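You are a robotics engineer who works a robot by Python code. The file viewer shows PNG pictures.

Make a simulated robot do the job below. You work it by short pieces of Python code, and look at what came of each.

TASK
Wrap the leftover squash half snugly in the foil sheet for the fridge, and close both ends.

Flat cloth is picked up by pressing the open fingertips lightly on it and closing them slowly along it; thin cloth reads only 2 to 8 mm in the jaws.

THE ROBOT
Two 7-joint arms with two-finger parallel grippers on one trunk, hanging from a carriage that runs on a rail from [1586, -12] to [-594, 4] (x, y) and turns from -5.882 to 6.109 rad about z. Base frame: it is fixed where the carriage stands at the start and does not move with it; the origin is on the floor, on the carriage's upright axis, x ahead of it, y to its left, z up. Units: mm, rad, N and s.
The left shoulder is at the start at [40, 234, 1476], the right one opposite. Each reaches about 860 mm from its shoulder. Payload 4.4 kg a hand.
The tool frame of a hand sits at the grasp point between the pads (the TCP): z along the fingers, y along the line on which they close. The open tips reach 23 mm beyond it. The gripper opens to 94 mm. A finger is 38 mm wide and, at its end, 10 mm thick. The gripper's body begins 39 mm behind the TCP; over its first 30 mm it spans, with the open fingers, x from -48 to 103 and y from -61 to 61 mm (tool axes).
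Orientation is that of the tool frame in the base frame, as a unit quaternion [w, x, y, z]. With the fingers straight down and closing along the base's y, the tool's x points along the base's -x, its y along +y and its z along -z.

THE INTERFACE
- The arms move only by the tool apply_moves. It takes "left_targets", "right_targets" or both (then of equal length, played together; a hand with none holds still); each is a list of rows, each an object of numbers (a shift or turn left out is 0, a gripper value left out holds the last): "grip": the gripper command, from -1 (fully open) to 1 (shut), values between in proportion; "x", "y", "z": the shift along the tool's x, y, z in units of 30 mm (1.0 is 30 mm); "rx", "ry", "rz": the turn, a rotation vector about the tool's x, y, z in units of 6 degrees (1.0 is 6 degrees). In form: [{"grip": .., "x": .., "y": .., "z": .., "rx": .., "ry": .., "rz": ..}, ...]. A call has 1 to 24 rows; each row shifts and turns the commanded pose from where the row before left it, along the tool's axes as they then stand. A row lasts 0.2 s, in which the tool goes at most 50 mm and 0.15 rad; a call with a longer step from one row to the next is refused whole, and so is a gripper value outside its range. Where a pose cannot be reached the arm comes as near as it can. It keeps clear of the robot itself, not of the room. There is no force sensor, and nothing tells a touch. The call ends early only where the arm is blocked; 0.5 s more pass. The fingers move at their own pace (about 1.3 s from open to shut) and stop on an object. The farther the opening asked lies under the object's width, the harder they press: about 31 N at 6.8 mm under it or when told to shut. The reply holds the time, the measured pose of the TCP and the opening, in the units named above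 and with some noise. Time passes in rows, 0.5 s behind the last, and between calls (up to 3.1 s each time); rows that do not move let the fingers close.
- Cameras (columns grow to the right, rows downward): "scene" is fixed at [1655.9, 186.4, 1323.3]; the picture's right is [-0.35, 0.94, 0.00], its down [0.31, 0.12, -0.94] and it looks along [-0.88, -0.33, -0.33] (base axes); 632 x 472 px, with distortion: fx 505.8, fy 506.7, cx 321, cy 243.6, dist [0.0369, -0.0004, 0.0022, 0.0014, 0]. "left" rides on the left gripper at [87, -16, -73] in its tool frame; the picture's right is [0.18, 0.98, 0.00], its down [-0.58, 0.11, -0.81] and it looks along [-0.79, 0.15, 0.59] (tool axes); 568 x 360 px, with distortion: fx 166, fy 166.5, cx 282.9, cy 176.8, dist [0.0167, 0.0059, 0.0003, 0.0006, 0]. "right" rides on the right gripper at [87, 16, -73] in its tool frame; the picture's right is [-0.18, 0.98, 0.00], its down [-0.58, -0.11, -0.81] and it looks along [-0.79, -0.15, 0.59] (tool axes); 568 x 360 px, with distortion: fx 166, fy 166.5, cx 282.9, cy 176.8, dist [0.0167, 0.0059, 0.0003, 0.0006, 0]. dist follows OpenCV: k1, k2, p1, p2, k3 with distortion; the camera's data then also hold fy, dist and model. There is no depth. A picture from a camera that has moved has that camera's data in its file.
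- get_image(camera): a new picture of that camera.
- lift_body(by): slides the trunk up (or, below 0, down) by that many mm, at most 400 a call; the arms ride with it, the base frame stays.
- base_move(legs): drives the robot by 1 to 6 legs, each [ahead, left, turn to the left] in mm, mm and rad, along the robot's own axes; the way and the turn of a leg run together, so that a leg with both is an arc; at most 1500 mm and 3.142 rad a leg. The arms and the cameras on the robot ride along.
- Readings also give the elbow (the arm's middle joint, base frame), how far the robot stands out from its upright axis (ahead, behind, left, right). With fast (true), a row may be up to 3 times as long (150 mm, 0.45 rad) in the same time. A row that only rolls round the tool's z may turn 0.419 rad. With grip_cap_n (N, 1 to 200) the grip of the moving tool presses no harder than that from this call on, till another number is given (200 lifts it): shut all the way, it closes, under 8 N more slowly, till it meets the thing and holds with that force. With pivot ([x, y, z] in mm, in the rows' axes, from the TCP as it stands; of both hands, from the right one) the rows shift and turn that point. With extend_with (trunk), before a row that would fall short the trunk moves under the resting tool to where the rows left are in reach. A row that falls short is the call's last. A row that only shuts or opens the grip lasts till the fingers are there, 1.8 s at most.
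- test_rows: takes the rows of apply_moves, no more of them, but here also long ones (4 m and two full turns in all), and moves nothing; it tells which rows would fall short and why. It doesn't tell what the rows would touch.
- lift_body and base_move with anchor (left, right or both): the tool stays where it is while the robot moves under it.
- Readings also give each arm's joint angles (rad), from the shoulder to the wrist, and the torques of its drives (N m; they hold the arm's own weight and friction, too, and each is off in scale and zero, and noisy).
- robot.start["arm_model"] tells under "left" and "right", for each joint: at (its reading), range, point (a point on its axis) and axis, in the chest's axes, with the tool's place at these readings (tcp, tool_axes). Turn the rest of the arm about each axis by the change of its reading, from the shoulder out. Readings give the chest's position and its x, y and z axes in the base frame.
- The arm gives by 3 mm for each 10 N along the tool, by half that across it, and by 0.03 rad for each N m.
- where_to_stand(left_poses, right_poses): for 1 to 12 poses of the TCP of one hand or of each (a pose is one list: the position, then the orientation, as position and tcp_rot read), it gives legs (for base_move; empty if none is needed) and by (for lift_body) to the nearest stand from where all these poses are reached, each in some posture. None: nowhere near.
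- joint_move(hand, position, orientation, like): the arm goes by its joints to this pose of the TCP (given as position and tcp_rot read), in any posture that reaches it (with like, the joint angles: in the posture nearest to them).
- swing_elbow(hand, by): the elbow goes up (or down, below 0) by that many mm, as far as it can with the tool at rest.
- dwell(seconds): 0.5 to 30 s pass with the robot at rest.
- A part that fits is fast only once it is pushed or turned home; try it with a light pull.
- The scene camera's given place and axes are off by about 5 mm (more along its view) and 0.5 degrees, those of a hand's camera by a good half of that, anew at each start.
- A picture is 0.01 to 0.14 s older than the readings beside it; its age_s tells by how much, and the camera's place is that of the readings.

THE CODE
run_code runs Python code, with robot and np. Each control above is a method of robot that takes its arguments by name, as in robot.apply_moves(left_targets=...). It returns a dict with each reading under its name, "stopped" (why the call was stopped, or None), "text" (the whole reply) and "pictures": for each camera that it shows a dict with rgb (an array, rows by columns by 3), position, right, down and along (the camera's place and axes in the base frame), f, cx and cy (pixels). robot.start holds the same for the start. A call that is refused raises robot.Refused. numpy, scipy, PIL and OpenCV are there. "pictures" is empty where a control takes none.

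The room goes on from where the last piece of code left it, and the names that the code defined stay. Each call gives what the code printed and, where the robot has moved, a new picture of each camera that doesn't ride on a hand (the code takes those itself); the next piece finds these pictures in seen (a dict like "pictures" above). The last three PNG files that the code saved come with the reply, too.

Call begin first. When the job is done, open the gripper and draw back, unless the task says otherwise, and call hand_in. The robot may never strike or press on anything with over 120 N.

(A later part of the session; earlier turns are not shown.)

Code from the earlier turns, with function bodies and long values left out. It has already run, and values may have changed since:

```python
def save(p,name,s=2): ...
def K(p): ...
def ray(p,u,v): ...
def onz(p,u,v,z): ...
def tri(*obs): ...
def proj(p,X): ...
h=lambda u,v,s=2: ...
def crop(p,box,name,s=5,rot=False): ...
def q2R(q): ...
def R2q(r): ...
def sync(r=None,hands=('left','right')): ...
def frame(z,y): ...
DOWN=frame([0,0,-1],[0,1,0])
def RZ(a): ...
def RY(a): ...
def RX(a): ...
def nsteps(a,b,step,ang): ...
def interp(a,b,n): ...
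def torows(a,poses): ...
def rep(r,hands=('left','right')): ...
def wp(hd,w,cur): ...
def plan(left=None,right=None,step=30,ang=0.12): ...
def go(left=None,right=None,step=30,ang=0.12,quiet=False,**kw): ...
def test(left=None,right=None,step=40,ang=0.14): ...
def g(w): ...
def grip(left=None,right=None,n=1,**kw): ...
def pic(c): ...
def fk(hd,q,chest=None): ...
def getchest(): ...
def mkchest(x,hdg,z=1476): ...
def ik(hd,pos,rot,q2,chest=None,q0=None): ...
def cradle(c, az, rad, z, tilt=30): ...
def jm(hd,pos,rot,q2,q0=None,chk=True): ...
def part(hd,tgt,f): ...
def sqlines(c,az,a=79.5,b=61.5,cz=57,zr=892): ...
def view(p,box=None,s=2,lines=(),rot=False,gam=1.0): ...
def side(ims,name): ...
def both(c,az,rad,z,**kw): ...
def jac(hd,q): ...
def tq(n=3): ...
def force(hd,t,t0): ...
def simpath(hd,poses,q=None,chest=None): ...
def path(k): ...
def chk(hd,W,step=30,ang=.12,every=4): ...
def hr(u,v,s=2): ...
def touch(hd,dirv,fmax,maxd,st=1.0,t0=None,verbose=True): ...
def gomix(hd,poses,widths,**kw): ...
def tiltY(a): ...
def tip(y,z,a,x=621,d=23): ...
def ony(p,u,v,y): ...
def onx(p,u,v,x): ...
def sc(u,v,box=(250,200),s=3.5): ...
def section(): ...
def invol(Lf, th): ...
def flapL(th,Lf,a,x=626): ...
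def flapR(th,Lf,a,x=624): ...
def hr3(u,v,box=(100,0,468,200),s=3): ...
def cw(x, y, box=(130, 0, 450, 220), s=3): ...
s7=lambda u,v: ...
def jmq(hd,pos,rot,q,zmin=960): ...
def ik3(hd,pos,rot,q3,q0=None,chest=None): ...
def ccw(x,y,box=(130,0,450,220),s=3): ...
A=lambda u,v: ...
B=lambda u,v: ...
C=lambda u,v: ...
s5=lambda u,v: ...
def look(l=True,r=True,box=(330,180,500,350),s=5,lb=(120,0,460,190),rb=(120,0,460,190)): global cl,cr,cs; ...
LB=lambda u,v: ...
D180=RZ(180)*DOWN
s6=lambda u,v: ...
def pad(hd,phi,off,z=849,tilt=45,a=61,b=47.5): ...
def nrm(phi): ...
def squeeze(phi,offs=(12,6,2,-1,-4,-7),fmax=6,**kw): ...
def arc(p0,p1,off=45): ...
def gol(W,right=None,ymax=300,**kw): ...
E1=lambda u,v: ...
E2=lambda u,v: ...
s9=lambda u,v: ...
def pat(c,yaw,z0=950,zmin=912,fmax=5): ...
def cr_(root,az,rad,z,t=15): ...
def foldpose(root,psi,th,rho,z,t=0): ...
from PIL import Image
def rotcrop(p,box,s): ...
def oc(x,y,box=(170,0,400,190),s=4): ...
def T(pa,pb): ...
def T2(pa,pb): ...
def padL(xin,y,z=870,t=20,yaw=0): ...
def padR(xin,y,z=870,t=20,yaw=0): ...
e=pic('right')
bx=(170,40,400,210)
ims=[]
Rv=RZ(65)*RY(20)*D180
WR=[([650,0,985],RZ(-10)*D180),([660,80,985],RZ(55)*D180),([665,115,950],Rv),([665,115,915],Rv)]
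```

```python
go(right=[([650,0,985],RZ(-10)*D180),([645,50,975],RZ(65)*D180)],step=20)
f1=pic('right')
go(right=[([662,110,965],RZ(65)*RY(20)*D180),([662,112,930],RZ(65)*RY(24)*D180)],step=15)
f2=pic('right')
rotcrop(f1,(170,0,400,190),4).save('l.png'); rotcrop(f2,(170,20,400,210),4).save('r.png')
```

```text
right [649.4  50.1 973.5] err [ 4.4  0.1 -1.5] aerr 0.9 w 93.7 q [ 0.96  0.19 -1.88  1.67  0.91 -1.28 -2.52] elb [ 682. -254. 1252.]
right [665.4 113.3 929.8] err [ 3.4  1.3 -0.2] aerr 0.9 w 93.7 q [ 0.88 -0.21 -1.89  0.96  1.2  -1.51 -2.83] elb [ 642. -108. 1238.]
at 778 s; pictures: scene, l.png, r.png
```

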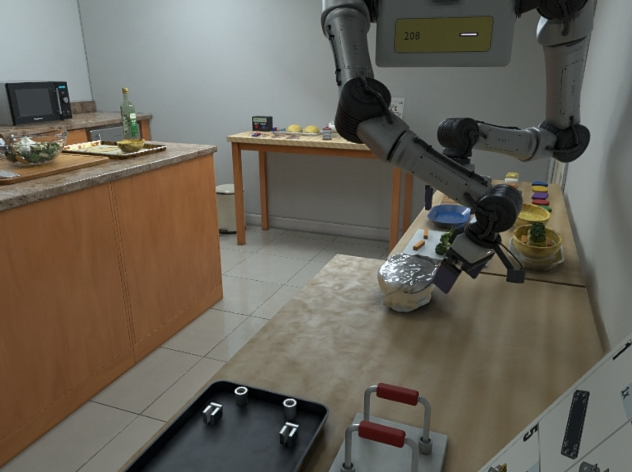

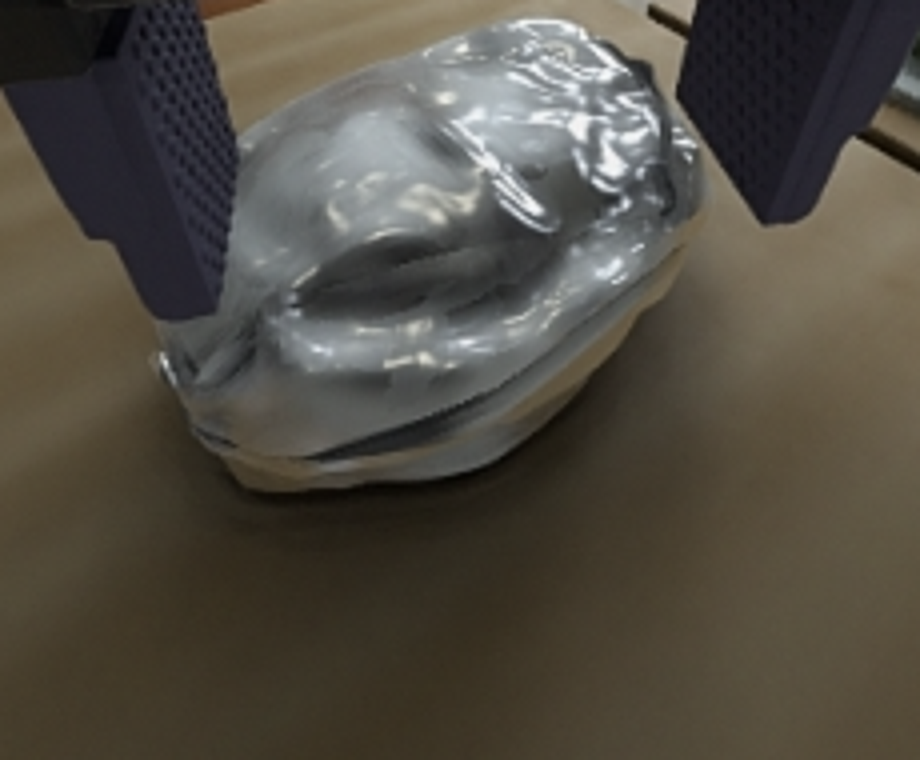

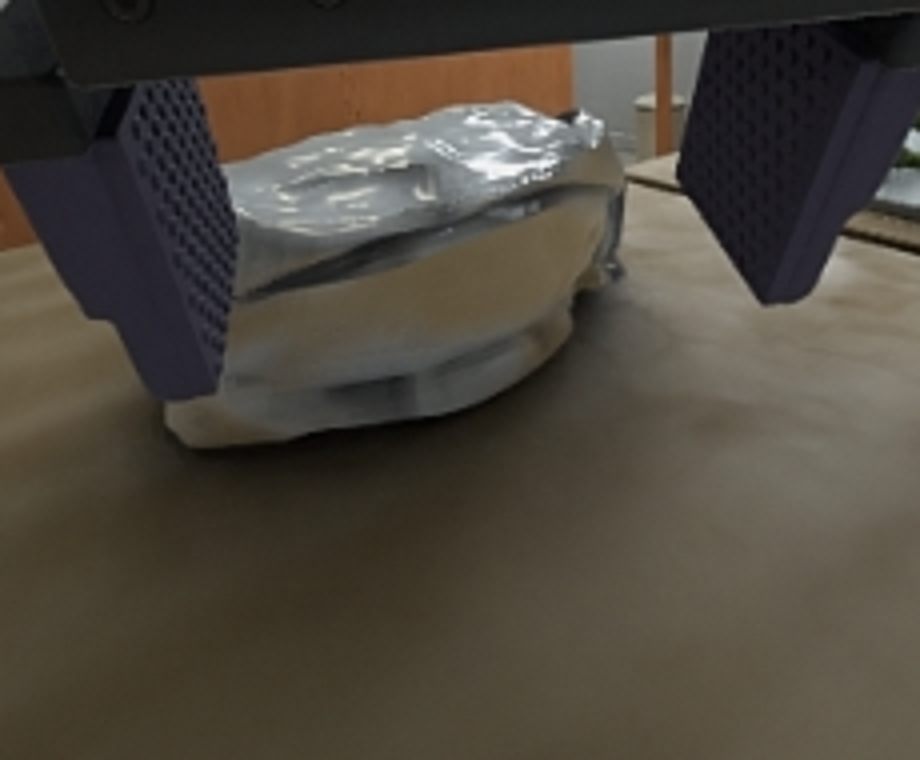

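```python
WR=[([662,110,985],RZ(60)*RY(15)*D180),([660,20,1030],RZ(10)*D180),([690,-190,1050],RZ(-40)*D180)]
chk('right',WR); test(right=WR)
go(right=WR,step=20)
r=robot.lift_body(by=80); print(r['stopped'],r['left_position'],r['right_position'],r['left_elbow'],r['left_grip_width'],r['right_grip_width'])
robot.dwell(seconds=8)
s1=pic('scene'); s0=robot.start['pictures']['scene']
im=Image.new('RGB',(632*2,472)); im.paste(Image.fromarray(s0['rgb']),(0,0)); im.paste(Image.fromarray(s1['rgb']),(632,0)); im.save('l.png')
bx=(330,150,600,340)
im=Image.new('RGB',(270*3*2,190*3)); im.paste(Image.fromarray(s0['rgb']).crop(bx).resize((810,570),Image.BICUBIC),(0,0)); im.paste(Image.fromarray(s1['rgb']).crop(bx).resize((810,570),Image.BICUBIC),(810,0)); im.save('r.png')
```

```text
right n 18 max elb y -136.0 max wrist y 159.0 min margin [1.96 0.28 0.7  0.43 1.69 0.52 0.32] end [ 0.81  0.89 -1.5   2.09  0.89 -1.37 -1.12] [ 591. -490. 1298.]
right every row is in reach
right [ 694.7 -188.6 1050.5] err [4.7 1.4 0.5] aerr 0.3 w 93.7 q [ 0.82  0.88 -1.5   2.08  0.91 -1.37 -1.12] elb [ 594. -487. 1300.]
None [429.6, 59.1, 1091.9] [694.6, -187.5, 1130.7] [182.0, 294.0, 1222.8] 93.7 93.7
at 792 s; pictures: scene, l.png, r.png
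```

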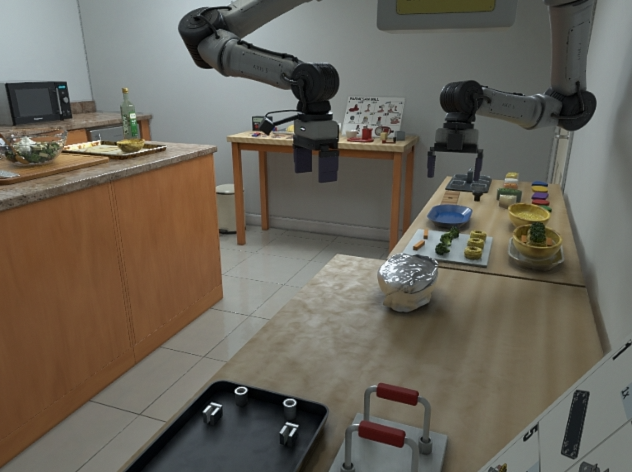

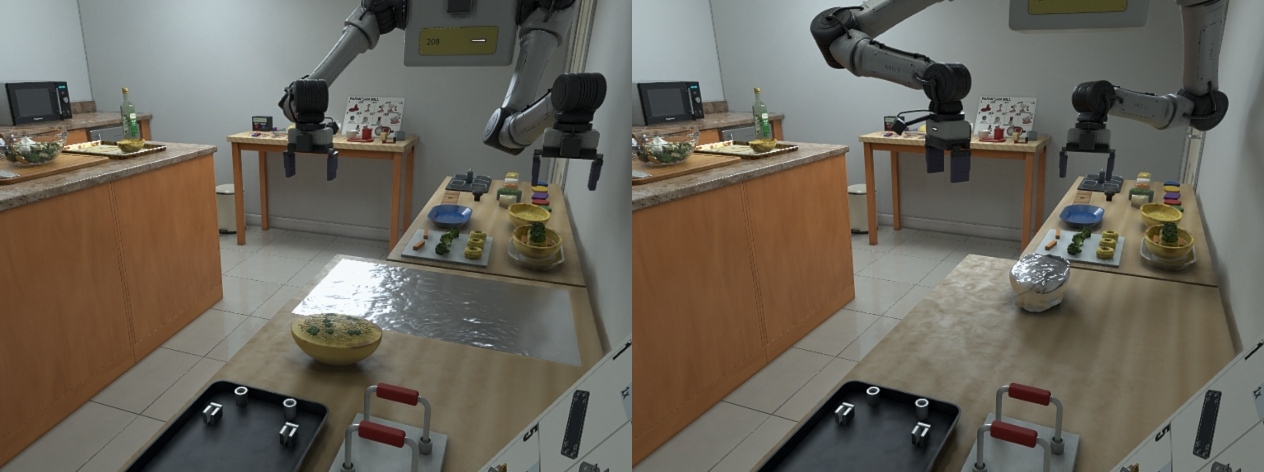

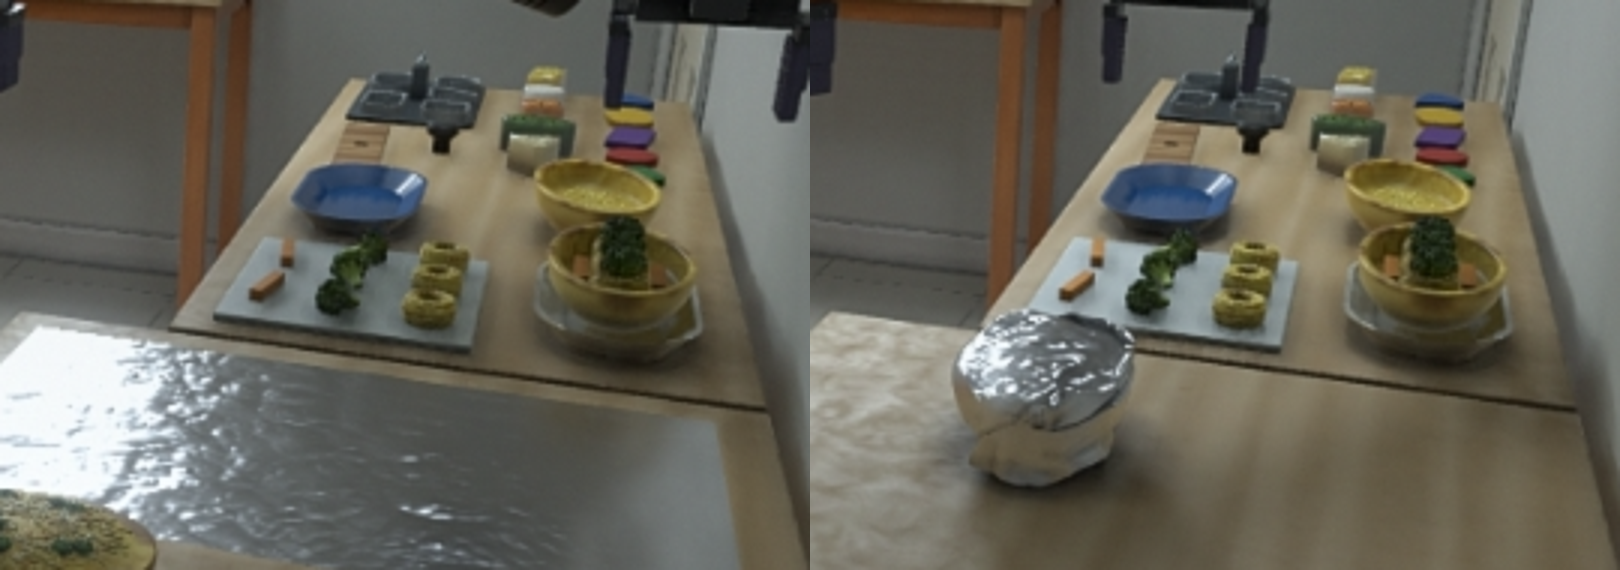

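Request:
hand_in()

```text
Handed in.
```

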